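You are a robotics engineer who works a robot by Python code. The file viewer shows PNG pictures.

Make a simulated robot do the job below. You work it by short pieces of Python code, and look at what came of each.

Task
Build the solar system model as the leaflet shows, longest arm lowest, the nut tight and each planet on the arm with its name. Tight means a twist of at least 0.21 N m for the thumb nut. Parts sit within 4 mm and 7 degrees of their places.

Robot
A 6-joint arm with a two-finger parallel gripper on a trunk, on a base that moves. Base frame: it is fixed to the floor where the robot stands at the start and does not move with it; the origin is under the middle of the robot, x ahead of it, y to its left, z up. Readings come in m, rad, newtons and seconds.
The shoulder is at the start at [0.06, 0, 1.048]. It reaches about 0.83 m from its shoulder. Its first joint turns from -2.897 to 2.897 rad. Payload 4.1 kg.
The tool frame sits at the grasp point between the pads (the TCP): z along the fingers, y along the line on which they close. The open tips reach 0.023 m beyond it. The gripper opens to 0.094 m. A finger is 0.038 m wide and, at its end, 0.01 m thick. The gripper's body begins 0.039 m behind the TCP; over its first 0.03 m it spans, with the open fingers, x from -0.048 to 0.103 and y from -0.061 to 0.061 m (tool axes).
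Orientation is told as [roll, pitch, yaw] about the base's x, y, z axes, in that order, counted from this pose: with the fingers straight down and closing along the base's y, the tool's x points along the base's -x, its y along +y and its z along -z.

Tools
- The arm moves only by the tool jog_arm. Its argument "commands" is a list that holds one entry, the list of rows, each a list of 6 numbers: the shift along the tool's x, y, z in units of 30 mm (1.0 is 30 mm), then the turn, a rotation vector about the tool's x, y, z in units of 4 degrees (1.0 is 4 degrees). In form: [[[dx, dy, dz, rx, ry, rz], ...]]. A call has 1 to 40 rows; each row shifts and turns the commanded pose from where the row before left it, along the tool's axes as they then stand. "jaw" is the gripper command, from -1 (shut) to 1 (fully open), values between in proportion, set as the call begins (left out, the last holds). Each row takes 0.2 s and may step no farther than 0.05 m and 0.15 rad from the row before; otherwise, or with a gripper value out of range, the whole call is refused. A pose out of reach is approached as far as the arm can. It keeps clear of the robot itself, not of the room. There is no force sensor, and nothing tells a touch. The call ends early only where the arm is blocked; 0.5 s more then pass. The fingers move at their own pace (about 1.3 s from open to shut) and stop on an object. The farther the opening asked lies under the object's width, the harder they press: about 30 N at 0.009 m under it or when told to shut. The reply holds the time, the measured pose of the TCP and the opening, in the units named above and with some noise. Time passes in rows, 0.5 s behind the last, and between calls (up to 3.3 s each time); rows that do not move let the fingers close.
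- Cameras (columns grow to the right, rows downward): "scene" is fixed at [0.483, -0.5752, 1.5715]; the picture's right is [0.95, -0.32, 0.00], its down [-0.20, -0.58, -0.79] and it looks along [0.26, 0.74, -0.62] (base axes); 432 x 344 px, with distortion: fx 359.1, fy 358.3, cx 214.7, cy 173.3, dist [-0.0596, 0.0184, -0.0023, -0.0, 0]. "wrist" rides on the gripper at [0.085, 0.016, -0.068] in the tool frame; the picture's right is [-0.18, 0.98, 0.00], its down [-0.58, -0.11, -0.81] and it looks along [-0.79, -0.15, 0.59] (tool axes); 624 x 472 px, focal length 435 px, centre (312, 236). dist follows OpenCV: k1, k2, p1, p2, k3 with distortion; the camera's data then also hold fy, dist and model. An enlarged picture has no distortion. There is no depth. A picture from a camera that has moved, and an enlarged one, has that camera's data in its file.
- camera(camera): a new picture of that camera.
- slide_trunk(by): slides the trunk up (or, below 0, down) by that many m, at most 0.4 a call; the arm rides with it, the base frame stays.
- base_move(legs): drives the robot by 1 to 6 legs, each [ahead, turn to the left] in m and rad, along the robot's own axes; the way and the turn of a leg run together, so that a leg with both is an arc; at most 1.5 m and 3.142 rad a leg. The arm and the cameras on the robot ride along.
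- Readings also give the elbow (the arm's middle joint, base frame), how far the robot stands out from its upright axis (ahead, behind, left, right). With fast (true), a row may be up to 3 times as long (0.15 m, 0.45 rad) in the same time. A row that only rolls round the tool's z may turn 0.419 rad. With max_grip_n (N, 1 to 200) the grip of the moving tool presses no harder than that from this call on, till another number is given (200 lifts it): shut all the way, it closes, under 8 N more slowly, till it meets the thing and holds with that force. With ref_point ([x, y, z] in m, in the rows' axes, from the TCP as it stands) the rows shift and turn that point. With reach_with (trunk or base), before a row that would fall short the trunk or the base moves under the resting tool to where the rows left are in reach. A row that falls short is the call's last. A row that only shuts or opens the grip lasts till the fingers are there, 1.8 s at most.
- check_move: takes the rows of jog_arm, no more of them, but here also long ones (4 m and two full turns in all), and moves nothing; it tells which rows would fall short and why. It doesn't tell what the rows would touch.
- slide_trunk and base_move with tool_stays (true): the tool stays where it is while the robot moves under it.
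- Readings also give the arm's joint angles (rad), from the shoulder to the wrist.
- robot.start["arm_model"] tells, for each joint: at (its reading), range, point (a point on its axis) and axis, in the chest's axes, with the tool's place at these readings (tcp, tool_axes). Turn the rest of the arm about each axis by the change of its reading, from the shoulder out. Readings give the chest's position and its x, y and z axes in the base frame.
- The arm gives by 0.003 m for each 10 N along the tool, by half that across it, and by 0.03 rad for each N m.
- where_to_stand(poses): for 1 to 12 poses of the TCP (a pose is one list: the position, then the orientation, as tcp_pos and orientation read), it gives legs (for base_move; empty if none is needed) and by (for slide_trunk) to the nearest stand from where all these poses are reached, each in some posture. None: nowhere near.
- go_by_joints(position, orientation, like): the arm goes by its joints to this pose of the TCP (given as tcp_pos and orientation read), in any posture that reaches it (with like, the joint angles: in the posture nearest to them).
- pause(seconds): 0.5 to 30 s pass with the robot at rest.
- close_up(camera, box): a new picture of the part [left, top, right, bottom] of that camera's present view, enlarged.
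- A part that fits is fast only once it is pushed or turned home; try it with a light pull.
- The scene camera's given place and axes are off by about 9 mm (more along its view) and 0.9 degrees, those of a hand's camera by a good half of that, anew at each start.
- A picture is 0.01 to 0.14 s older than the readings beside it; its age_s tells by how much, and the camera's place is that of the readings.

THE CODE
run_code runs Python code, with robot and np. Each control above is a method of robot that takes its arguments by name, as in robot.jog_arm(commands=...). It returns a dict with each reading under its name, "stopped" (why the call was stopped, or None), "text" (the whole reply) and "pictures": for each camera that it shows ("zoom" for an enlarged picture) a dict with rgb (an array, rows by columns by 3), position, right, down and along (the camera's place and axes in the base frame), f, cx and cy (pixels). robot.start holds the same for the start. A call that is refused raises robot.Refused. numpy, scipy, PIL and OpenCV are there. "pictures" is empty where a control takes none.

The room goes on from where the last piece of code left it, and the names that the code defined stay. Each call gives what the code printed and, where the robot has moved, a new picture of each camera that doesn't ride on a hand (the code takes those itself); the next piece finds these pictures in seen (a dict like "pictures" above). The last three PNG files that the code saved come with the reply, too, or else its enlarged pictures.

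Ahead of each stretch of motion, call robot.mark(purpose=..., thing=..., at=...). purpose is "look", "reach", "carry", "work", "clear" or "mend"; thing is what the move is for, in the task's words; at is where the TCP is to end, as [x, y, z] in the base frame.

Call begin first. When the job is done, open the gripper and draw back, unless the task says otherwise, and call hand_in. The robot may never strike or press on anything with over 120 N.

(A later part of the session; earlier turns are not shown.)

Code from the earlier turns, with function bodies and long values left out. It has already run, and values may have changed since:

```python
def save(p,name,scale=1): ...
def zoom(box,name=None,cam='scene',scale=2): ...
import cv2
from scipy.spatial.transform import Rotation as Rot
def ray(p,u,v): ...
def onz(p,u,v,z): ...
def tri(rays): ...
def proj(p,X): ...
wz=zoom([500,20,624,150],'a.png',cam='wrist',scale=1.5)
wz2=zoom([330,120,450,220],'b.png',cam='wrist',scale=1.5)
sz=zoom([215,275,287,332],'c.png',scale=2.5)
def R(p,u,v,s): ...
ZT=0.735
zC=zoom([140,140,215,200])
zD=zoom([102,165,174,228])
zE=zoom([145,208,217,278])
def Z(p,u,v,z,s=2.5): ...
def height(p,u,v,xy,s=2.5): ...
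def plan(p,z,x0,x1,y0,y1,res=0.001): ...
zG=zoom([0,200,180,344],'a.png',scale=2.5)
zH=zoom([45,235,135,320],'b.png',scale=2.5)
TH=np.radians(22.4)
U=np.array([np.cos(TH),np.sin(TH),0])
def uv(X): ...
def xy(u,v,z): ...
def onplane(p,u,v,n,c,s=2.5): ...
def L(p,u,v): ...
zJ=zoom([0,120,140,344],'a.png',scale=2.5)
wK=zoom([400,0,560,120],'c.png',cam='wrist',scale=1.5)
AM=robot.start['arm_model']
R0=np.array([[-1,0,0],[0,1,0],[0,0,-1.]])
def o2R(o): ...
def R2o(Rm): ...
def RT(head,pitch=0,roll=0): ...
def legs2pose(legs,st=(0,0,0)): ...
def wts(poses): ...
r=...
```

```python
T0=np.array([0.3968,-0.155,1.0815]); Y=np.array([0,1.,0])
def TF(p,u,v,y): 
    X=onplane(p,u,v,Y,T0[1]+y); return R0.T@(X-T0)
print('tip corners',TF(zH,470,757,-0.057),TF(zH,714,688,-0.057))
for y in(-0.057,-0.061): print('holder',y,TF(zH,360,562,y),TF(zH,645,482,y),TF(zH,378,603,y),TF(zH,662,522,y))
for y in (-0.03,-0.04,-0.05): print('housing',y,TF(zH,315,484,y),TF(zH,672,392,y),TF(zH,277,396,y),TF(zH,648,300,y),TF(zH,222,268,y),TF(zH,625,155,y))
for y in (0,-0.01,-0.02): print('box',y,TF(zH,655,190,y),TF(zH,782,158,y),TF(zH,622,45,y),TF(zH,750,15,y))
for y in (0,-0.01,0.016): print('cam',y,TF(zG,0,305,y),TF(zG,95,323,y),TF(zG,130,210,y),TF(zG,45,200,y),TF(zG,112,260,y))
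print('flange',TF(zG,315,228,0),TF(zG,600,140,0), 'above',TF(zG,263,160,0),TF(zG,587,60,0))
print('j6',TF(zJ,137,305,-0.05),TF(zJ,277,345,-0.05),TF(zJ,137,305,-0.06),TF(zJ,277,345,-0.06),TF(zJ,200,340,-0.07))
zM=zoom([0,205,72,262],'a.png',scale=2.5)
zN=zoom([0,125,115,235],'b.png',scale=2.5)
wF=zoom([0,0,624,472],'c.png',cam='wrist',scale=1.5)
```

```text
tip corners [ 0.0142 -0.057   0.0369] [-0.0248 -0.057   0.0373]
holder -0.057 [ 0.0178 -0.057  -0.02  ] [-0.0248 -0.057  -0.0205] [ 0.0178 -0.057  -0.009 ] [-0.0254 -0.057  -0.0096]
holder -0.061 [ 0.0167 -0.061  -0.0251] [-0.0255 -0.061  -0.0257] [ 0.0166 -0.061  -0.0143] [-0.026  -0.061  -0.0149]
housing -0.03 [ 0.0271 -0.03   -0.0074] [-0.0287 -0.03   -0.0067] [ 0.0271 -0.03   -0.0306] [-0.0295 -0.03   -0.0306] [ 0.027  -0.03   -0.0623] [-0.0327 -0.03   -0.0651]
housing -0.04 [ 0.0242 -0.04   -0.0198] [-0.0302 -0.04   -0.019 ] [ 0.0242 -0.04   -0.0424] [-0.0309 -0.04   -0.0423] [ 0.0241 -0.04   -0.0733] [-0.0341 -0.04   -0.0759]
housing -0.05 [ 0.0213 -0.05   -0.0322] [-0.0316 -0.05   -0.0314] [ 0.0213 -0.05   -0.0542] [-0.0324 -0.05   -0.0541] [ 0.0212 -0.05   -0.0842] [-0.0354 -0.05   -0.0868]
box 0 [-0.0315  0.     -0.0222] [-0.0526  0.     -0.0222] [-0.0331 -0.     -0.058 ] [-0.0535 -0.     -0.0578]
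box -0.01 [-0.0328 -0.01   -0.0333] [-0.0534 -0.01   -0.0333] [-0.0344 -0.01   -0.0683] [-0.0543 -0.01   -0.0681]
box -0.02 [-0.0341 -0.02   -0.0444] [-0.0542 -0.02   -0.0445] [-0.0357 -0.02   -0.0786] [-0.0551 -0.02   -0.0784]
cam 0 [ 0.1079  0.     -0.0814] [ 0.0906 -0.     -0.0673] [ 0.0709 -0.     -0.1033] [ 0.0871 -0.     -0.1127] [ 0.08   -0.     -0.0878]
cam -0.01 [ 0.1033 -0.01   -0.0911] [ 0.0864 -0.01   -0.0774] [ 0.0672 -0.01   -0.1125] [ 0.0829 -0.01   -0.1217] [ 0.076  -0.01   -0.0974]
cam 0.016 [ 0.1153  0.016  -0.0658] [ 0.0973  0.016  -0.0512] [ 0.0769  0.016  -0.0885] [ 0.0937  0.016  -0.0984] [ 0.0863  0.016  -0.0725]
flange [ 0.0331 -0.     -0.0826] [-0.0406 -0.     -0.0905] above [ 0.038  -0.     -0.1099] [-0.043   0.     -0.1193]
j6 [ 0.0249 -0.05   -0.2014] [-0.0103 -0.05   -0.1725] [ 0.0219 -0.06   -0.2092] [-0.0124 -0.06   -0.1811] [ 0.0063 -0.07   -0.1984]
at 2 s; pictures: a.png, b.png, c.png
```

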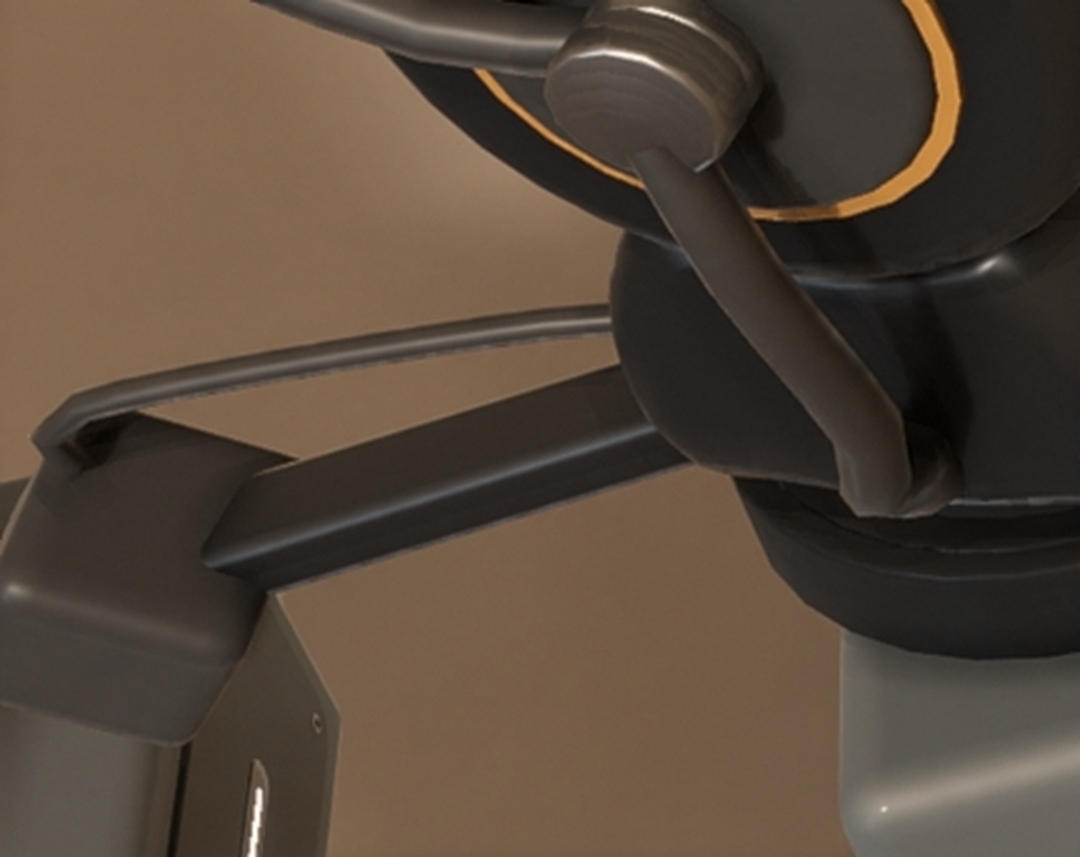

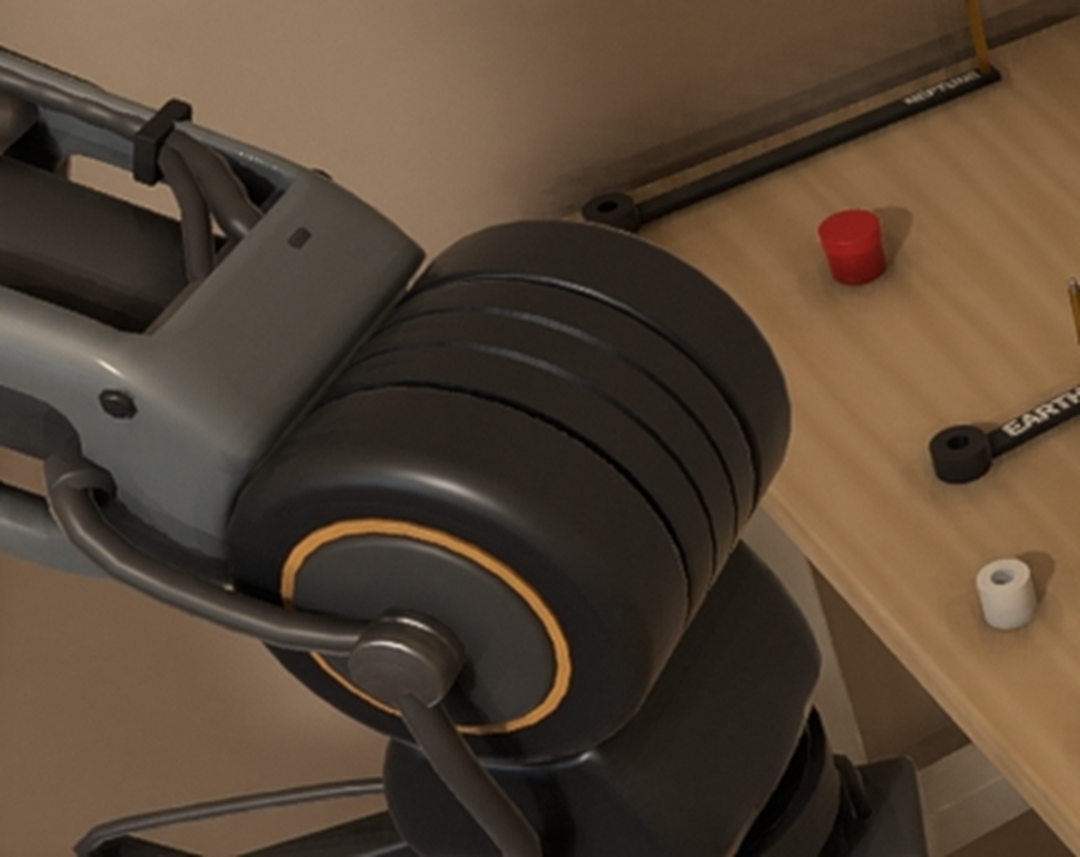

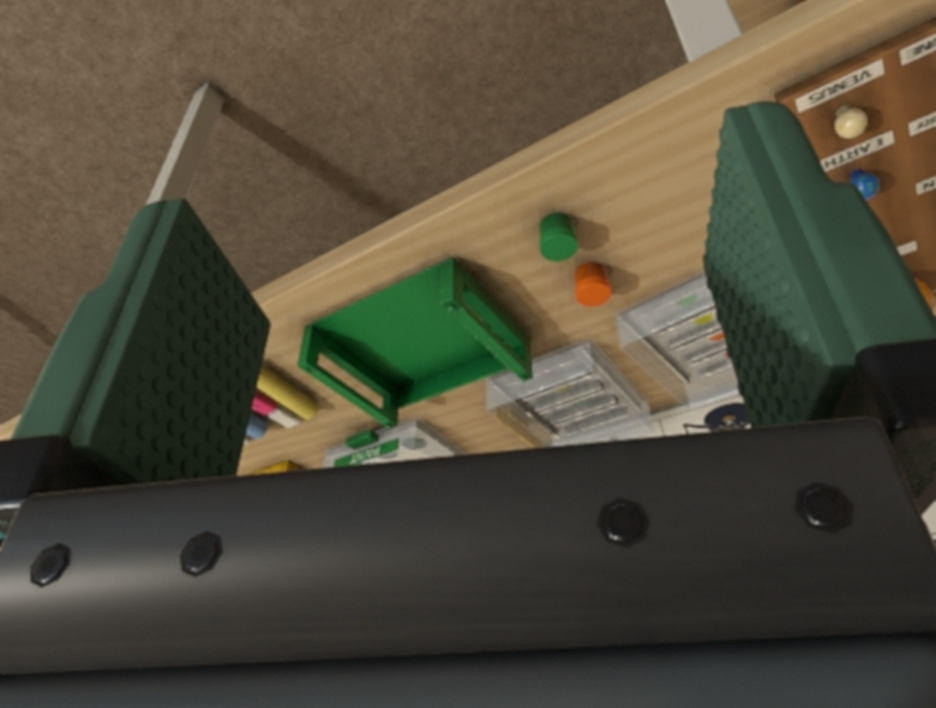

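```python
import time
from scipy.optimize import least_squares
from scipy.spatial.transform import Slerp
from scipy import ndimage as ndi
JI=[0,1,3,4,5,6]; AX=np.array(AM['axis']);PT=np.array(AM['point']);AT=np.array(AM['at']);RG=np.array(AM['range'])
def fk(q):
    Rm=np.eye(3);t=np.zeros(3);P=[]
    for i in JI:
        P.append(Rm@PT[i]+t)
        Ri=Rot.from_rotvec(AX[i]/np.linalg.norm(AX[i])*(q[i]-AT[i])).as_matrix()
        t=t+Rm@(PT[i]-Ri@PT[i]); Rm=Rm@Ri
    return Rm@np.array(AM['tcp'])+t, Rm@np.array(AM['tool_axes']).T, P
def ik(p,Rm,chest,hd,q0):
    C=Rot.from_euler('z',hd).as_matrix(); pl=C.T@(np.array(p)-chest); Rl=C.T@Rm
    def f(x):
        q=np.zeros(7);q[JI]=x; a,b,_=fk(q); return np.r_[a-pl,0.2*Rot.from_matrix(b@Rl.T).as_rotvec()]
    s=least_squares(f,np.clip(np.array(q0)[JI],RG[JI,0]+1e-3,RG[JI,1]-1e-3),bounds=(RG[JI,0],RG[JI,1])); q=np.zeros(7);q[JI]=s.x
    return q,np.linalg.norm(s.fun)
class St: pass
st=St(); st.r=r; st.p=np.array(r['tcp_pos']); st.R=o2R(r['orientation']); st.jaw=1.0; st.cp=st.p.copy(); st.cR=st.R.copy()
def upd(r):
    st.r=r; st.p=np.array(r['tcp_pos']); st.R=o2R(r['orientation']); st.q=np.array(r['joint angles'])
upd(r)
def jw(w): return float(np.clip(2*w/0.094-1,-1,1))
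def path(wps,v=0.04,w=0.13,blend=0.03,ease=True,p0=None,Rs=None):
    "smooth rows through waypoints [(p,R)]; v: m per row, w: rad per row"
    P=[st.cp if p0 is None else p0]+[np.array(a,float) for a,_ in wps]; Rr=[st.cR if Rs is None else Rs]+[b for _,b in wps]
    c=[max(np.linalg.norm(P[i+1]-P[i])/v,Rot.from_matrix(Rr[i].T@Rr[i+1]).magnitude()/w,1e-4) for i in range(len(P)-1)]
    s=np.r_[0,np.cumsum(c)]; sl=Slerp(s,Rot.from_matrix(np.array(Rr))); P=np.array(P)
    def pos(t): return np.array([np.interp(t,s,P[:,k]) for k in range(3)])
    n=int(np.ceil(s[-1]+(1.6 if ease and s[-1]>1.5 else 0))); n=max(n,1)
    wt=np.ones(n)
    if ease and n>=4: wt[0]=0.5;wt[-1]=0.25;wt[-2]=0.65
    ts=np.cumsum(wt)/wt.sum()*s[-1]; out=[]
    for t in ts:
        h=min(blend/v,t,s[-1]-t); p=np.mean([pos(t+x*h) for x in np.linspace(-1,1,7)],0) if h>0 else pos(t)
        out.append((p,sl(min(t,s[-1])).as_matrix()))
    return out
def rows_of(poses,p=None,Rm=None):
    p=st.cp if p is None else p; Rm=st.cR if Rm is None else Rm; rows=[]
    for a,b in poses:
        rows.append([float(x) for x in np.r_[Rm.T@(a-p)/0.03,Rot.from_matrix(Rm.T@b).as_rotvec()/np.radians(4)]]); p,Rm=a,b
    return rows
def rep(tag=''):
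    e=Rot.from_matrix(st.R@st.cR.T).as_rotvec()
    print(tag,'t',st.r['time'],'uv',uv(st.p),'err mm',np.round((uv(st.p)-uv(st.cp))*1e3,1),'mrad',np.round(e*1e3,1),'open',st.r['opening'],'q',st.q,'stop',st.r['stopped'])
def run(poses,open_w=None,**kw):
    if open_w is not None: kw['jaw']=jw(open_w)
    for i in range(0,len(poses),40):
        ch=poses[i:i+40]; r=robot.jog_arm(commands=[rows_of(ch)],**kw); upd(r)
        if r['stopped']: print('STOPPED',r['text']); st.cp,st.cR=st.p.copy(),st.R.copy(); break
        st.cp,st.cR=ch[-1][0].copy(),ch[-1][1].copy()
    rep(); return r
def go(wps,open_w=None,v=0.04,w=0.13,blend=0.03,ease=True,**kw): return run(path(wps,v,w,blend,ease),open_w,**kw)
def chk(wps): return robot.check_move(commands=[rows_of(wps)])['text']
def grip(open_w,n=1,**kw): return run([(st.cp,st.cR)]*n,open_w,**kw)
def mark(purpose,thing,at): robot.mark(purpose=purpose,thing=thing,at=[float(a) for a in at])
PICS={}
def hires(cam,box=None,k=4,name=None):
    W,H=(624,472) if cam=='wrist' else (432,344)
    if box is None: box=[0,0,W,H]
    l,t,r_,b=[float(x) for x in box]; l=max(l,0);t=max(t,0);r_=min(r_,W);b=min(b,H); tw,th=W/k,H/k
    nx=max(1,int(np.ceil((r_-l-tw)/(tw*0.94)-1e-9))+1); ny=max(1,int(np.ceil((b-t-th)/(th*0.94)-1e-9))+1)
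    xs=np.linspace(l,r_-tw,nx) if nx>1 else [np.clip((l+r_-tw)/2,0,W-tw)]; ys=np.linspace(t,b-th,ny) if ny>1 else [np.clip((t+b-th)/2,0,H-th)]
    T=[zoom([x,y,min(x+tw,W),min(y+th,H)],cam=cam) for y in ys for x in xs]
    f=float(np.mean([p['f'] for p in T])) if cam=='scene' else T[0]['f']
    x0=min(-p['cx']/p['f'] for p in T);x1=max((W-p['cx'])/p['f'] for p in T);y0=min(-p['cy']/p['f'] for p in T);y1=max((H-p['cy'])/p['f'] for p in T)
    w_,h_=int((x1-x0)*f),int((y1-y0)*f); acc=np.zeros((h_,w_,3),'f4'); wt=np.zeros((h_,w_),'f4')
    yy,xx=np.mgrid[0:H,0:W]; ww=np.clip(np.minimum(np.minimum(xx,W-1-xx),np.minimum(yy,H-1-yy))-1,0.001,8).astype('f4')
    for p in T:
        s=f/p['f']; M=np.array([[s,0,(0.5-p['cx'])*s-x0*f-0.5],[0,s,(0.5-p['cy'])*s-y0*f-0.5]])
        a=cv2.warpAffine(ww,M,(w_,h_),flags=cv2.INTER_LINEAR); acc+=a[...,None]*cv2.warpAffine(np.asarray(p['rgb']).astype('f4'),M,(w_,h_),flags=cv2.INTER_CUBIC,borderMode=cv2.BORDER_REPLICATE); wt+=a
    out=dict(T[0]); out.update(rgb=np.clip(acc/np.maximum(wt,1e-6)[...,None],0,255).astype('uint8'),f=f,cx=-x0*f,cy=-y0*f,cam=cam,tp=st.p.copy(),tR=st.R.copy(),opening=st.r['opening'])
    if name: PICS[name]=out
    return out
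t=time.time(); hires('wrist',[0,0,624,340],4,'w0'); print(time.time()-t,PICS['w0']['rgb'].shape)
t=time.time(); hires('scene',[55,100,290,330],6,'s0'); print(time.time()-t,PICS['s0']['rgb'].shape)
hires('scene',[0,130,135,325],3,'s0g')
chest=np.array(r['chest position'])
for p,Rm in [(xy(.57,.168,.765),RT(-5,45)),(xy(.715,.133,.96),RT(-5,45)),(xy(.715,.133,.79),RT(-5,45)),(xy(.57,.168,.765),RT(5,45))]:
    print(ik(p,Rm,chest,0,st.q))
save(PICS['s0'],'a.png')
```

```text
31.942575216293335 (1360, 2496, 3)
27.21953272819519 (1382, 1416, 3)
(array([-0.8689,  0.9873,  0.    ,  1.7745,  0.913 , -0.499 , -0.4278]), np.float64(1.248454384780849e-15))
(array([-0.6937,  0.8303,  0.    ,  1.2949,  2.3336, -0.381 , -2.088 ]), np.float64(2.513995993569713e-12))
(array([-0.6936,  1.176 ,  0.    ,  1.2061,  1.6176, -0.2724, -1.3366]), np.float64(2.422669672538643e-10))
(array([-0.8237,  0.9734,  0.    ,  1.8136,  0.5641, -0.4644, -0.2656]), np.float64(5.0320223343221916e-11))
at 2 s; pictures: a.png
```

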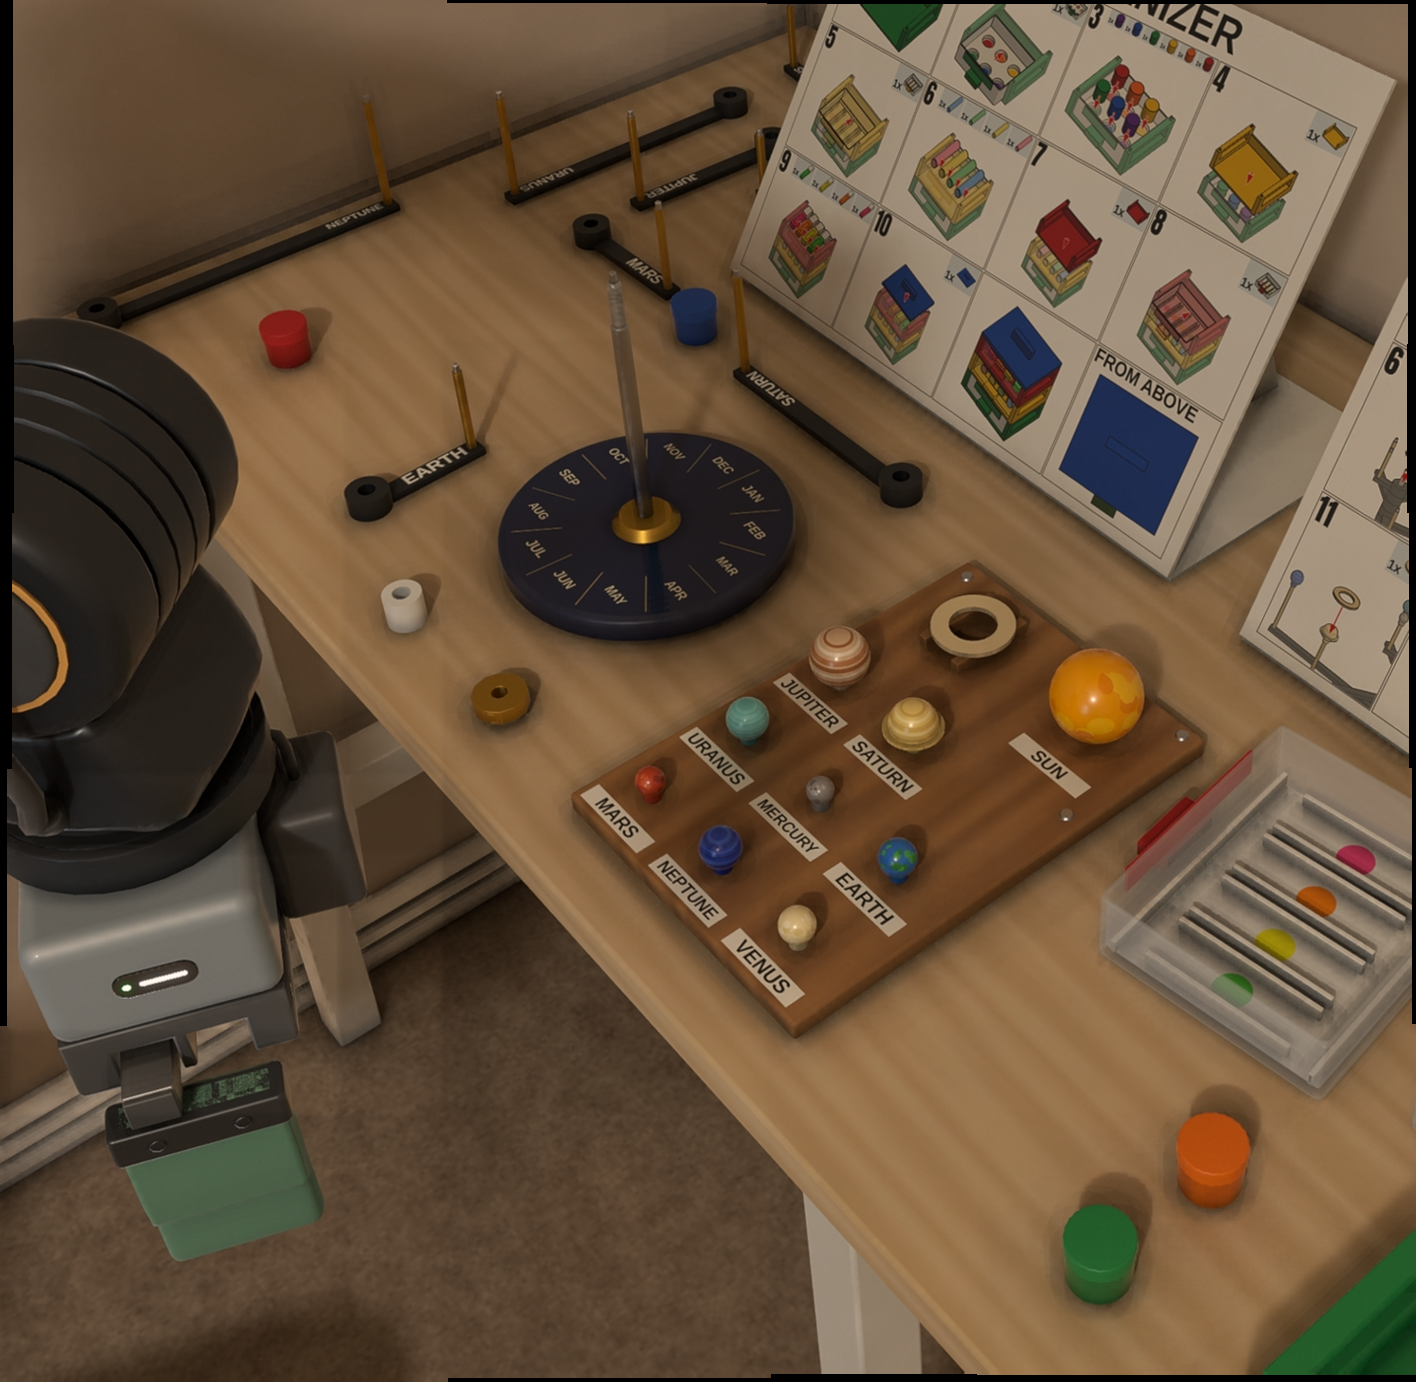

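```python
for dz in (-0.15,-0.25,-0.3,-0.35):
  for H in (-5,5):
    q=st.q.copy(); out=[]
    for p,Rm in [(xy(.45,0.0,.88),RT(0,10)),(xy(.5,.15,.83),RT(H,30)),(xy(.57,.168,.765),RT(H,45)),(xy(.6,.16,.86),RT(H,45)),(xy(.71,.133,.96),RT(H,45)),(xy(.71,.133,.87),RT(H,45)),(xy(.71,.133,.785),RT(H,45))]:
        q,e=ik(p,Rm,chest+[0,0,dz],0,q); out.append((round(float(q[3]),2),round(float(q[4]),2),round(float(q[5]),2)) if e<1e-4 else None)
    print(dz,H,out)
```

```text
-0.15 -5 [(2.06, -0.01, 0.83), (2.01, -0.65, 0.45), (1.89, -1.69, 0.39), (1.76, -1.07, 0.41), (1.14, -0.46, 0.66), (1.28, -0.64, 0.47), (1.33, -0.93, 0.34)]
-0.15 5 [(2.06, -0.01, 0.83), (2.04, -0.5, 0.36), (1.93, -2.02, 0.27), (1.79, -0.98, 0.26), (1.18, -0.24, 0.57), (1.32, -0.37, 0.36), (1.36, -0.67, 0.21)]
-0.25 -5 [(1.86, -0.01, 1.12), (1.88, -0.42, 0.7), (1.85, -1.13, 0.43), (1.63, -0.7, 0.58), (0.81, -0.34, 0.94), (1.11, -0.44, 0.68), (1.26, -0.6, 0.5)]
-0.25 5 [(1.86, -0.01, 1.12), (1.91, -0.29, 0.63), (1.89, -1.09, 0.27), (1.66, -0.5, 0.45), (0.86, -0.17, 0.87), (1.15, -0.23, 0.6), (1.3, -0.34, 0.39)]
-0.3 -5 [(1.73, -0.01, 1.27), (1.79, -0.37, 0.83), (1.8, -0.91, 0.5), (1.52, -0.59, 0.69), (0.42, -0.3, 1.19), (0.97, -0.38, 0.82), (1.19, -0.5, 0.6)]
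-0.3 5 [(1.73, -0.01, 1.27), (1.81, -0.25, 0.77), (1.83, -0.76, 0.35), (1.56, -0.39, 0.58), (0.54, -0.14, 1.09), (1.02, -0.19, 0.74), (1.22, -0.26, 0.51)]
-0.35 -5 [(1.57, -0.01, 1.42), (1.66, -0.33, 0.97), (1.72, -0.74, 0.59), (1.39, -0.51, 0.81), None, (0.75, -0.33, 0.98), (1.07, -0.42, 0.72)]
-0.35 5 [(1.57, -0.01, 1.42), (1.69, -0.22, 0.91), (1.76, -0.57, 0.46), (1.43, -0.33, 0.71), None, (0.81, -0.16, 0.9), (1.12, -0.21, 0.64)]
at 2 s; pictures: none, as the robot has not moved
```

```python
mark('reach','spacer',xy(.57,.168,.765))
r=robot.slide_trunk(by=-0.22); print(r['text']); upd(r); st.cp=st.cp+[0,0,-0.22]; rep()
p=hires('wrist',[0,0,624,330],2,'w1'); save(p,'a.png'); print(p['position']-st.p)
p=hires('scene',[0,150,200,344],2,'s1'); save(p,'b.png',2)
```

```text
time: 5.3
tcp_pos: [0.3975, -0.1559, 0.8634]
orientation: [0.0, -0.001, 0.0]
opening: 0.0939
joint angles: [0.435, 0.038, 0.0, 1.937, 0.0, 1.164, -0.435]
elbow: [0.1036, -0.0197, 1.1401]
trunk travel left (down, up): [-0.258, 0.332]
robot x, y, heading: [-0.0012, 0.0004, -0.001]
stands out: [0.448, 0.255, 0.282, 0.268]
chest position: [-0.0001, -0.0001, 0.8294]
chest axes: [[1.0, 0.0, 0.0], [0.0, 1.0, 0.0], [0.0, 0.0, 1.0]]
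 t 5.3 uv [ 0.3081 -0.2956  0.8634] err mm [ 0.3 -1.1  2. ] mrad [0. 0. 0.] open 0.0939 q [ 0.435  0.038  0.     1.937  0.     1.164 -0.435] stop None
[-0.0871  0.0165  0.0693]
at 5 s; pictures: scene, a.png, b.png
```

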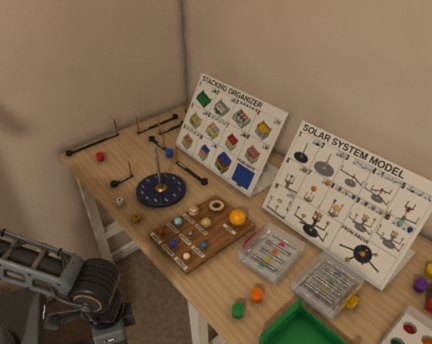

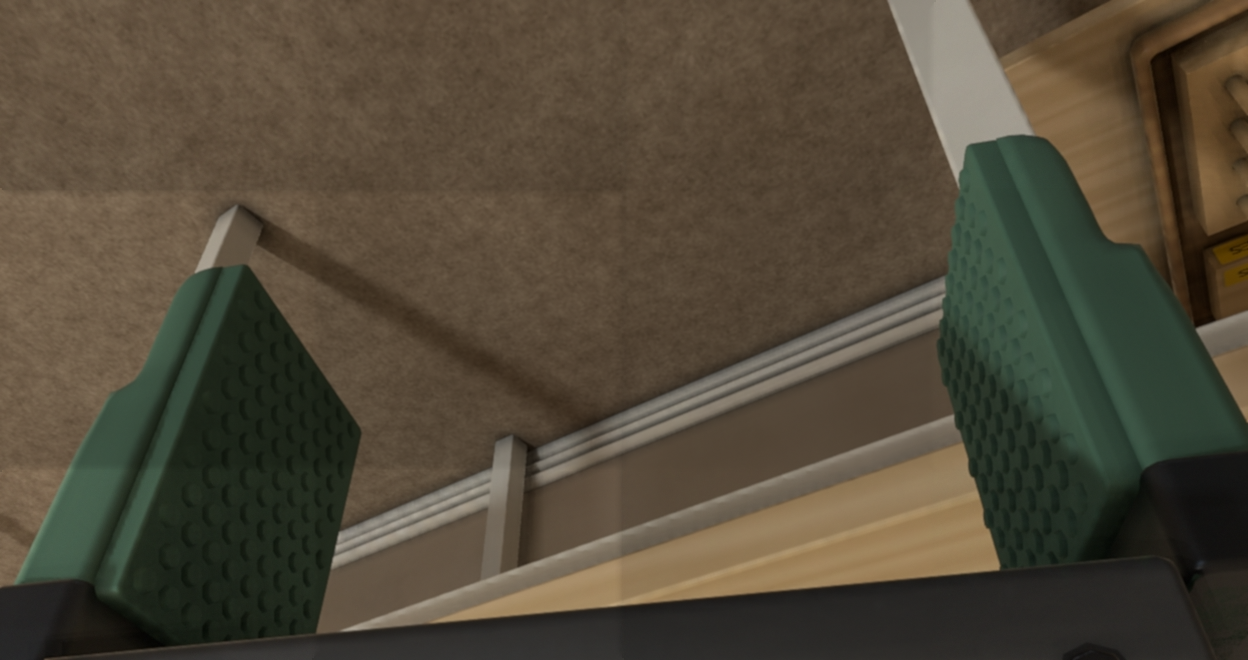

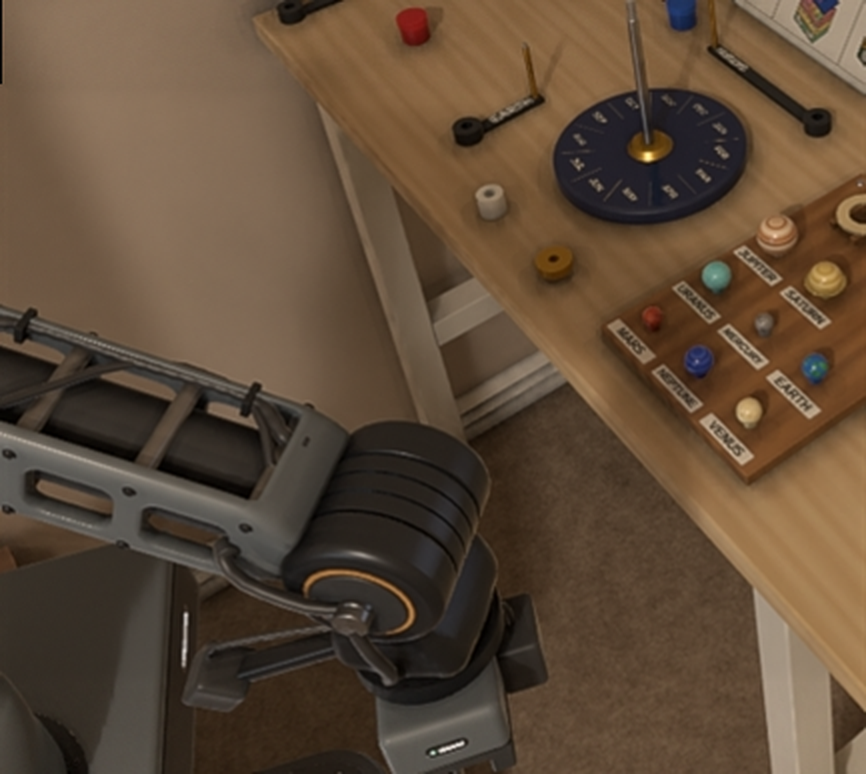

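```python
pa=zoom([0,255,112,344],'a.png',scale=2.5)
pb=zoom([50,135,160,280],'b.png',scale=2.5)
print(PICS['w1']['position'],PICS['w1']['along'],PICS['w1']['right'])
```

```text
[ 0.3104 -0.1394  0.9327] [ 0.7929 -0.1495 -0.5908] [ 0.1849  0.9828 -0.0005]
at 5 s; pictures: a.png, b.png
```

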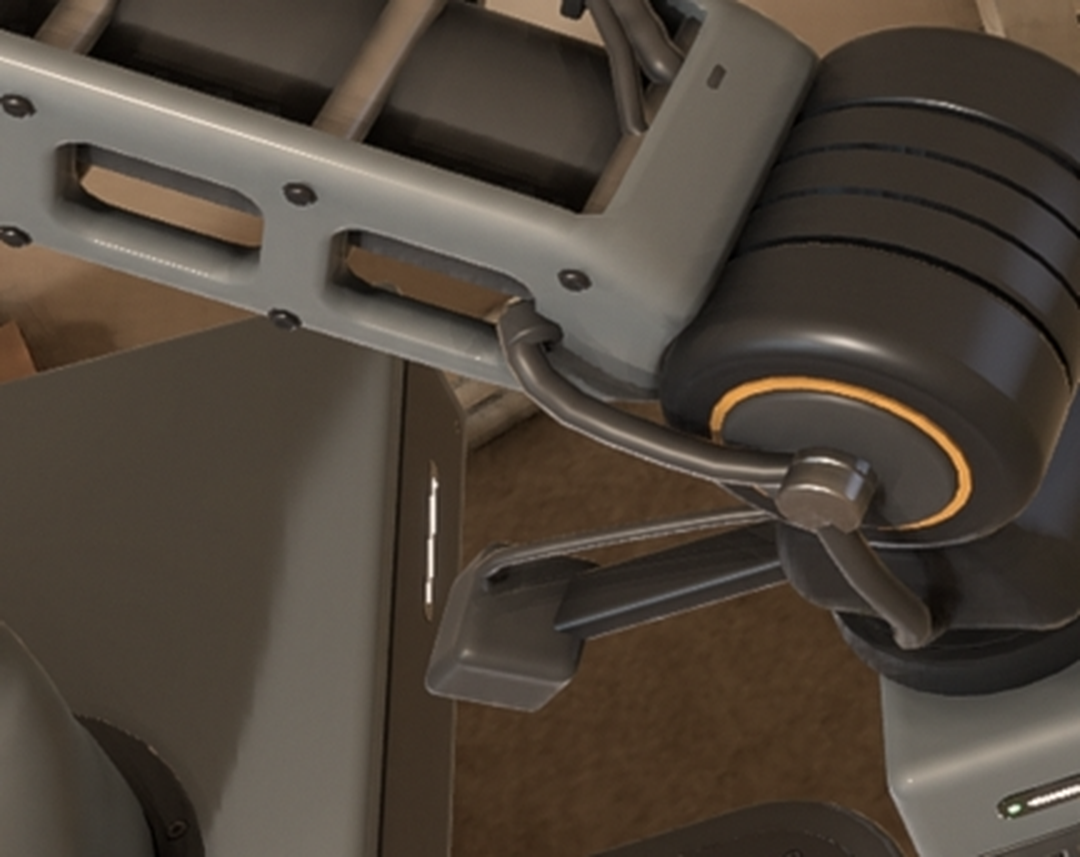

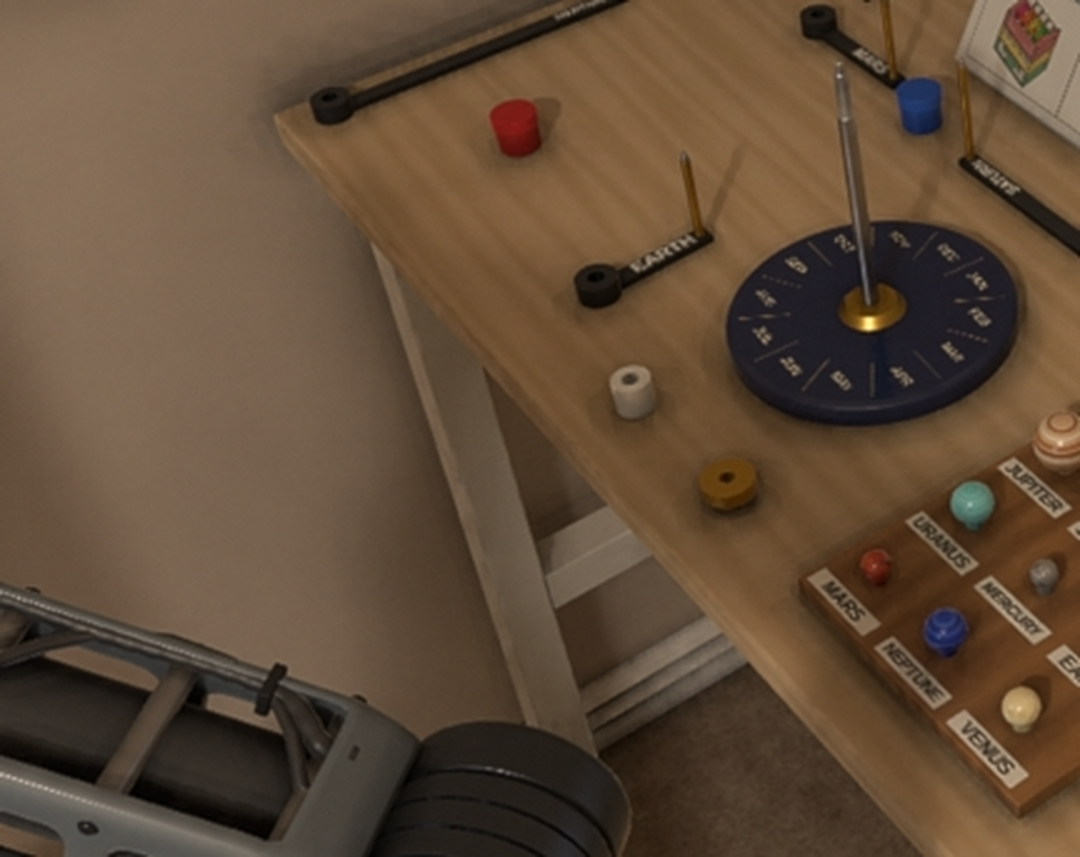

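```python
o1,d1=R(zM,339,718,2.5); o2,d2=R(pa,466,424,2.5); print('plate lower corner (start height)',tri([(o1,d1),(o2+[0,0,0.2183],d2)]))
o1,d1=R(zM,317,722,2.5); o2,d2=R(pa,457,427,2.5); print('screw',tri([(o1,d1),(o2+[0,0,0.2183],d2)]))
o1,d1=R(zM,258,768,2.5); o2,d2=R(pa,434,478,2.5); print('led',tri([(o1,d1),(o2+[0,0,0.2183],d2)]))
for z in (0.55,0.6,0.65,0.668): print(z,Z(pa,0,382,z),Z(pa,262,320,z),Z(pa,404,362,z),Z(pa,380,857,z),'ring',Z(pa,80,716,z),Z(pa,204,857,z))
for z in (0.15,0.2,0.25,0.3): print('base',z,Z(pa,600,855,z),Z(pa,810,802,z),Z(pa,905,857,z))
w1=PICS['w1']
print('crate corner',uv(tri([ray(w1,1135,50),R(wK,772,12,1.5)])[0]))
for z in (0.2,0.3,0.4): print('shelf',z,uv(onz(w1,1005,65,z)),uv(onz(w1,1110,0,z)))
print('legs',uv(onz(w1,238,206,0)),uv(onz(w1,510,436,0)),'skirt',uv(onz(w1,940,280,0)),uv(onz(w1,350,525,0)))
print('apron',uv(onplane(w1,940,450,U,0.565,1)),uv(onplane(w1,940,420,U,0.565,1)),uv(onplane(w1,940,450,U,0.53,1)))
print('corner',uv(Z(pb,275,117,ZT)),'back edge',uv(onz(PICS['s0'],1312,302,ZT)),uv(onz(PICS['s0'],1380,343,ZT)))
```

```text
plate lower corner (start height) (array([0.1986, 0.1572, 0.8313]), [0.0005923028687976308, 0.0005923028687975829])
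screw (array([0.1966, 0.1542, 0.8348]), [0.0009375835448025587, 0.0009375835448025653])
led (array([0.2023, 0.1091, 0.8727]), [0.00041695652436807615, 0.00041695652436810337])
0.55 [0.0248 0.2764 0.55  ] [0.1102 0.2734 0.55  ] [0.1591 0.2387 0.55  ] [0.1596 0.0541 0.55  ] ring [0.0657 0.1342 0.55  ] [0.1076 0.0719 0.55  ]
0.6 [0.0472 0.2347 0.6   ] [0.1284 0.2319 0.6   ] [0.1749 0.1988 0.6   ] [0.1754 0.0233 0.6   ] ring [0.0861 0.0995 0.6   ] [0.126  0.0403 0.6   ]
0.65 [0.0696 0.193  0.65  ] [0.1467 0.1904 0.65  ] [0.1908 0.159  0.65  ] [ 0.1912 -0.0075  0.65  ] ring [0.1065 0.0648 0.65  ] [0.1444 0.0086 0.65  ]
0.668 [0.0777 0.178  0.668 ] [0.1533 0.1754 0.668 ] [0.1965 0.1447 0.668 ] [ 0.1969 -0.0186  0.668 ] ring [0.1139 0.0523 0.668 ] [ 0.151  -0.0028  0.668 ]
base 0.15 [0.1233 0.2704 0.15  ] [0.2108 0.2649 0.15  ] [0.2486 0.2265 0.15  ]
base 0.2 [0.136  0.2407 0.2   ] [0.2203 0.2354 0.2   ] [0.2568 0.1983 0.2   ]
base 0.25 [0.1486 0.2109 0.25  ] [0.2299 0.2058 0.25  ] [0.2651 0.1701 0.25  ]
base 0.3 [0.1613 0.1812 0.3   ] [0.2395 0.1763 0.3   ] [0.2733 0.1419 0.3   ]
crate corner [ 1.153  -0.0143 -0.2446]
shelf 0.2 [ 0.7507 -0.1885  0.2   ] [ 0.7409 -0.1028  0.2   ]
shelf 0.3 [ 0.6801 -0.1965  0.3   ] [ 0.6717 -0.1225  0.3   ]
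shelf 0.4 [ 0.6096 -0.2045  0.4   ] [ 0.6025 -0.1422  0.4   ]
legs [ 0.5484 -1.0424  0.    ] [ 1.1067 -1.0495  0.    ] skirt [ 1.1615 -0.3256  0.    ] [ 1.1544 -1.4944  0.    ]
apron [ 0.565  -0.2962  0.6978] [ 0.565  -0.2929  0.6821] [ 0.53   -0.291   0.7226]
corner [0.5365 0.5952 0.735 ] back edge [1.217  0.0382 0.735 ] [ 1.2144 -0.0252  0.735 ]
at 5 s; pictures: none, as the robot has not moved
```

```python
go([(xy(.44,-0.04,.88),RT(3,8))])
p=hires('wrist',[0,0,624,300],3,'w2'); save(p,'a.png',0.8); print(st.R.T@(p['position']-st.p),st.cR.T@(p['position']-st.cp))
```

```text
t 7.6 uv [ 0.4392 -0.0412  0.8797] err mm [-0.8 -1.2 -0.3] mrad [-1.6  1.  -3.5] open 0.0939 q [-0.339 -0.009  0.     1.943  0.014  1.07  -0.108] stop None
[ 0.0833  0.0183 -0.0691] [ 0.084   0.0175 -0.0691]
at 8 s; pictures: scene, a.png
```

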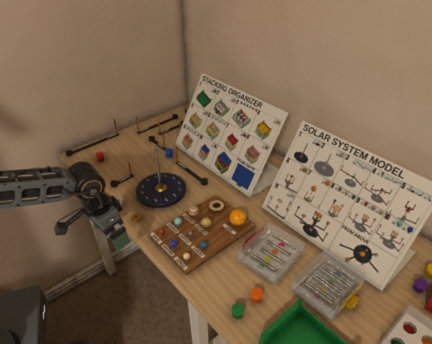

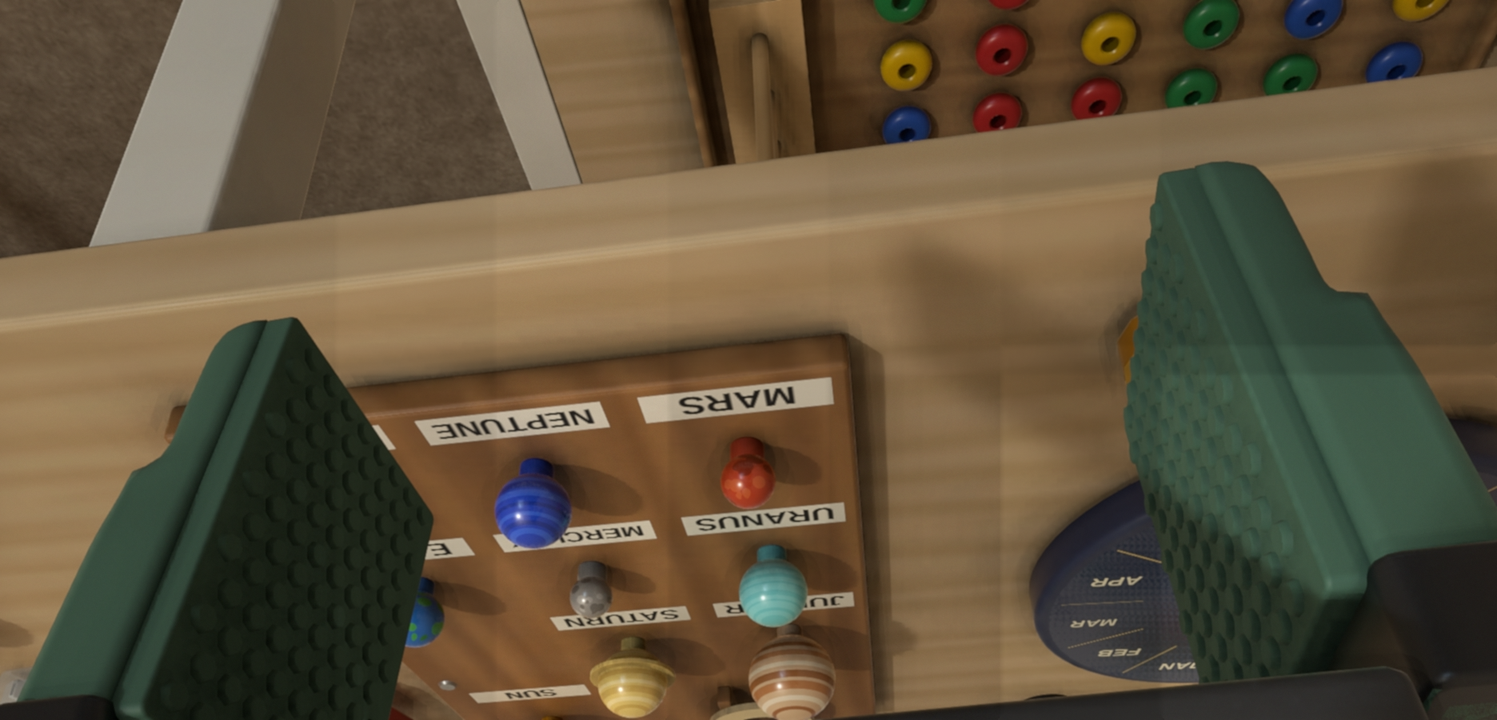

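```python
hires('scene',[85,205,150,262],6,'s2g')
go([(xy(.50,0.14,.85),RT(0,20))])
p=hires('wrist',[0,0,624,300],3,'w3'); save(p,'a.png',0.8); print(st.R.T@(p['position']-st.p),st.cR.T@(p['position']-st.cp))
```

```text
t 9.6 uv [0.5015 0.1397 0.8511] err mm [ 1.5 -0.3  1.1] mrad [-2.4  3.4 -0.3] open 0.0939 q [-0.791  0.201  0.     1.808 -0.183  0.82   0.504] stop None
[ 0.0861  0.0175 -0.069 ] [ 0.0841  0.0173 -0.0699]
at 10 s; pictures: scene, a.png
```

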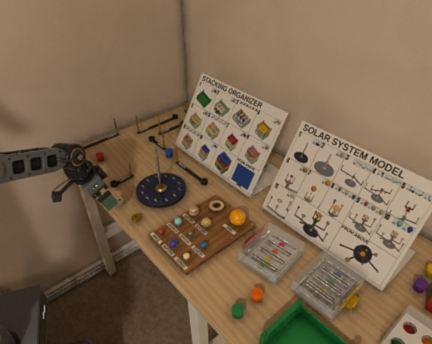

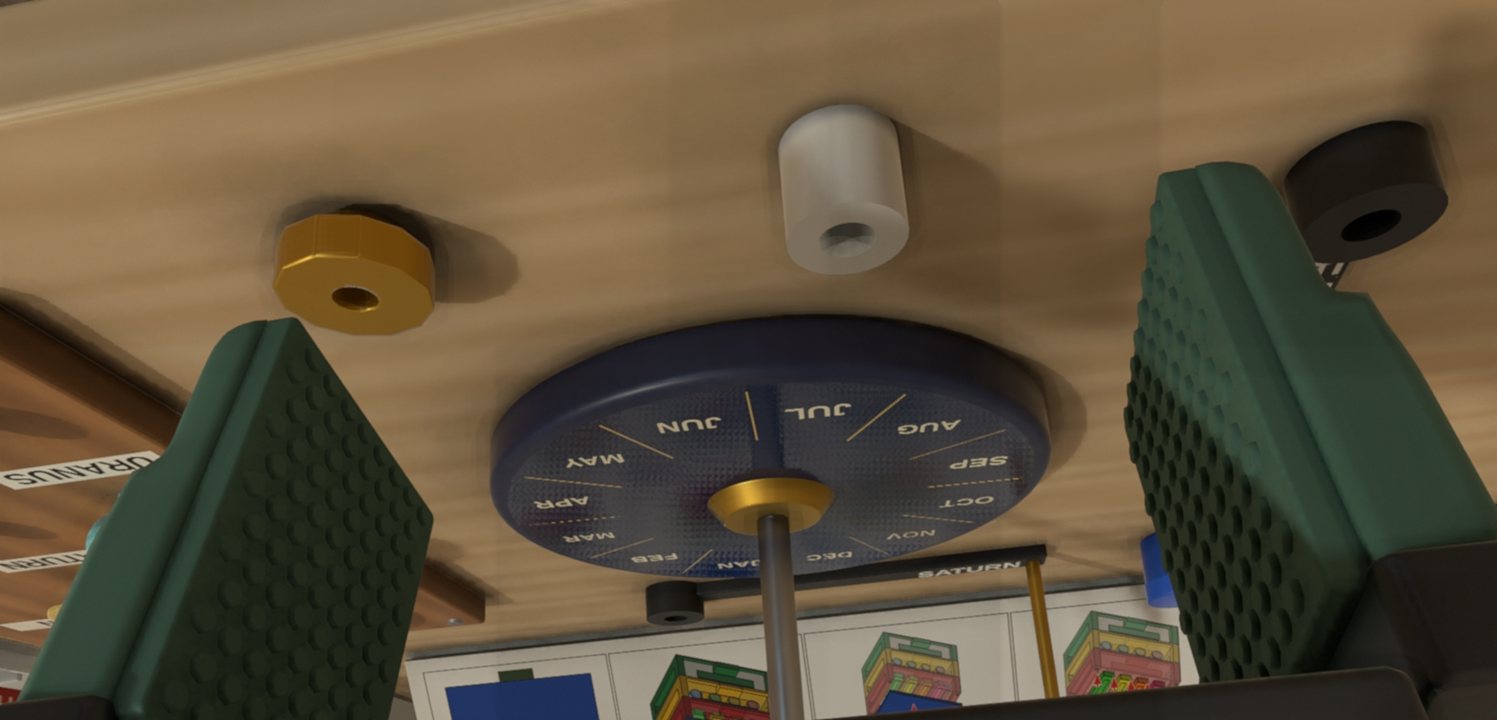

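```python
hires('scene',[75,165,135,215],6,'s3g')
def Cm(p): return np.array([p['right'],p['down'],p['along']],float).T
def orth(M): u,_,v=np.linalg.svd(M); return u@v
# nominal mount, as the pictures give it
MR=Rot.from_matrix(np.array([orth(PICS[n]['tR'].T@Cm(PICS[n])) for n in('w0','w1','w2','w3')])).mean().as_matrix()
MT=np.mean([PICS[n]['tR'].T@(PICS[n]['position']-PICS[n]['tp']) for n in('w0','w1','w2','w3')],0); print(MT,MR.T)
for n in('w0','w1','w2','w3'): print(n,Rot.from_matrix(orth(PICS[n]['tR'].T@Cm(PICS[n]))@MR.T).as_rotvec()*1e3)
def nrm(p,u,v,s=1): return np.array([(u/s-p['cx'])/p['f'],(v/s-p['cy'])/p['f']])
OBS=[]  # (view, name, normalised xy, sigma)
def add(view,p,s,d,sig=1.2):
    for k,a in d.items(): OBS.append((view,k,nrm(p,*a,s),sig/s/p['f']))
def lab(n,*c): return {n+'_'+k:a for k,a in zip(('FL','BL','BR','FR'),c) if a}
add('s',zE,2.5,{**lab('Lmars',(163,320),(201,295),(317,411),(280,436)),**lab('Lnep',(304,461),(341,437),(466,563),(428,588)),**lab('Lven',(454,615),(492,590),(625,726),(587,751)),
 **lab('Lura',(368,198),(403,177),(521,288),(486,310)),**lab('Lmer',(510,333),(546,311),(671,430),(636,453)),**lab('Lear',(663,479),(699,455),(834,581),(798,607)),**lab('Ljup',(560,85),(594,65),(713,169),(680,190)),**lab('Lsat',(705,213),(739,192),(867,303),(835,325))},1.5)
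add('w2',PICS['w2'],.8,{**lab('Lmars',(831,377),(833,403),(644,424),(637,398)),**lab('Lnep',(604,401),(610,427),(430,445),(414,421)),**lab('Lura',(844,503),(846,521),(687,536),(681,517)),**lab('Lmer',(650,521),(656,538),(502,553)),**lab('Lsat',(686,606),(690,619),(557,631),(551,618)),**lab('Ljup',(852,592),(853,606),(717,616),(713,603)),**lab('Lear',(464,538),(474,555)),'Lven_BL':(395,448),'d5o':(1117,551)})
add('w3',PICS['w3'],.8,{'Lura_FL':(150,451),'d7o':(747,391),'d7i':(757,440),'d8o':(906,394),'d8i':(847,441),'d6o':(600,425),'d6i':(672,458),'d9o':(1005,430),'d9i':(910,459),'d5o':(525,478),'d5i':(621,487),'spacer':(847,238),'nut':(355,298),'ear_hub':(1370,225),'sat_hub':(675,618)})
add('s',zD,2.5,{'d7o':(577,431),'d7i':(681,383),'d8o':(543,331),'d8i':(659,322),'d6o':(691,499),'d6i':(753,423),'d9o':(592,230),'d9i':(686,258),'d5o':(852,515),'d5i':(852,432),'spacer':(290,470),'nut':(515,698),'ear_hub':(210,234)},1.5)
add('s',zC,2.5,{'sat_hub':(920,570)},1.5)
add('s',sz,2.5,{'green':(346,493),'orange':(623,259)},1.5); add('w0',wz2,1.5,{'green':(343,320),'orange':(507,542)},2)
add('w0',wz,1.5,{**lab('Lven',(740,106),(747,156),(438,299),(426,253)),'Lear_FL':(778,367),'Lear_BL':(783,408),'Lnep_FR':(806,76),'Lnep_BR':(812,127),'Lmer_FR':(838,340),'Lmer_BR':(843,384),'Lsat_FR':(865,560),'Lsat_BR':(870,597)},1.5)
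f1=zoom([60,90,216,208],'a.png',cam='wrist',scale=1.8); f2=zoom([440,50,596,200],'b.png',cam='wrist',scale=1.8); save(PICS['s3g'],'c.png',2.5)
```

```text
[ 0.0857  0.0171 -0.0693] [[-0.1843  0.9829  0.0005]
 [-0.5814 -0.1086 -0.8063]
 [-0.7924 -0.1489  0.5915]]
w0 [-0.1971  1.2262 -0.1917]
w1 [0.1833 0.1349 0.6003]
w2 [ 0.8085 -0.4592 -0.0745]
w3 [-0.7947 -0.9019 -0.3341]
at 10 s; pictures: a.png, b.png, c.png
```

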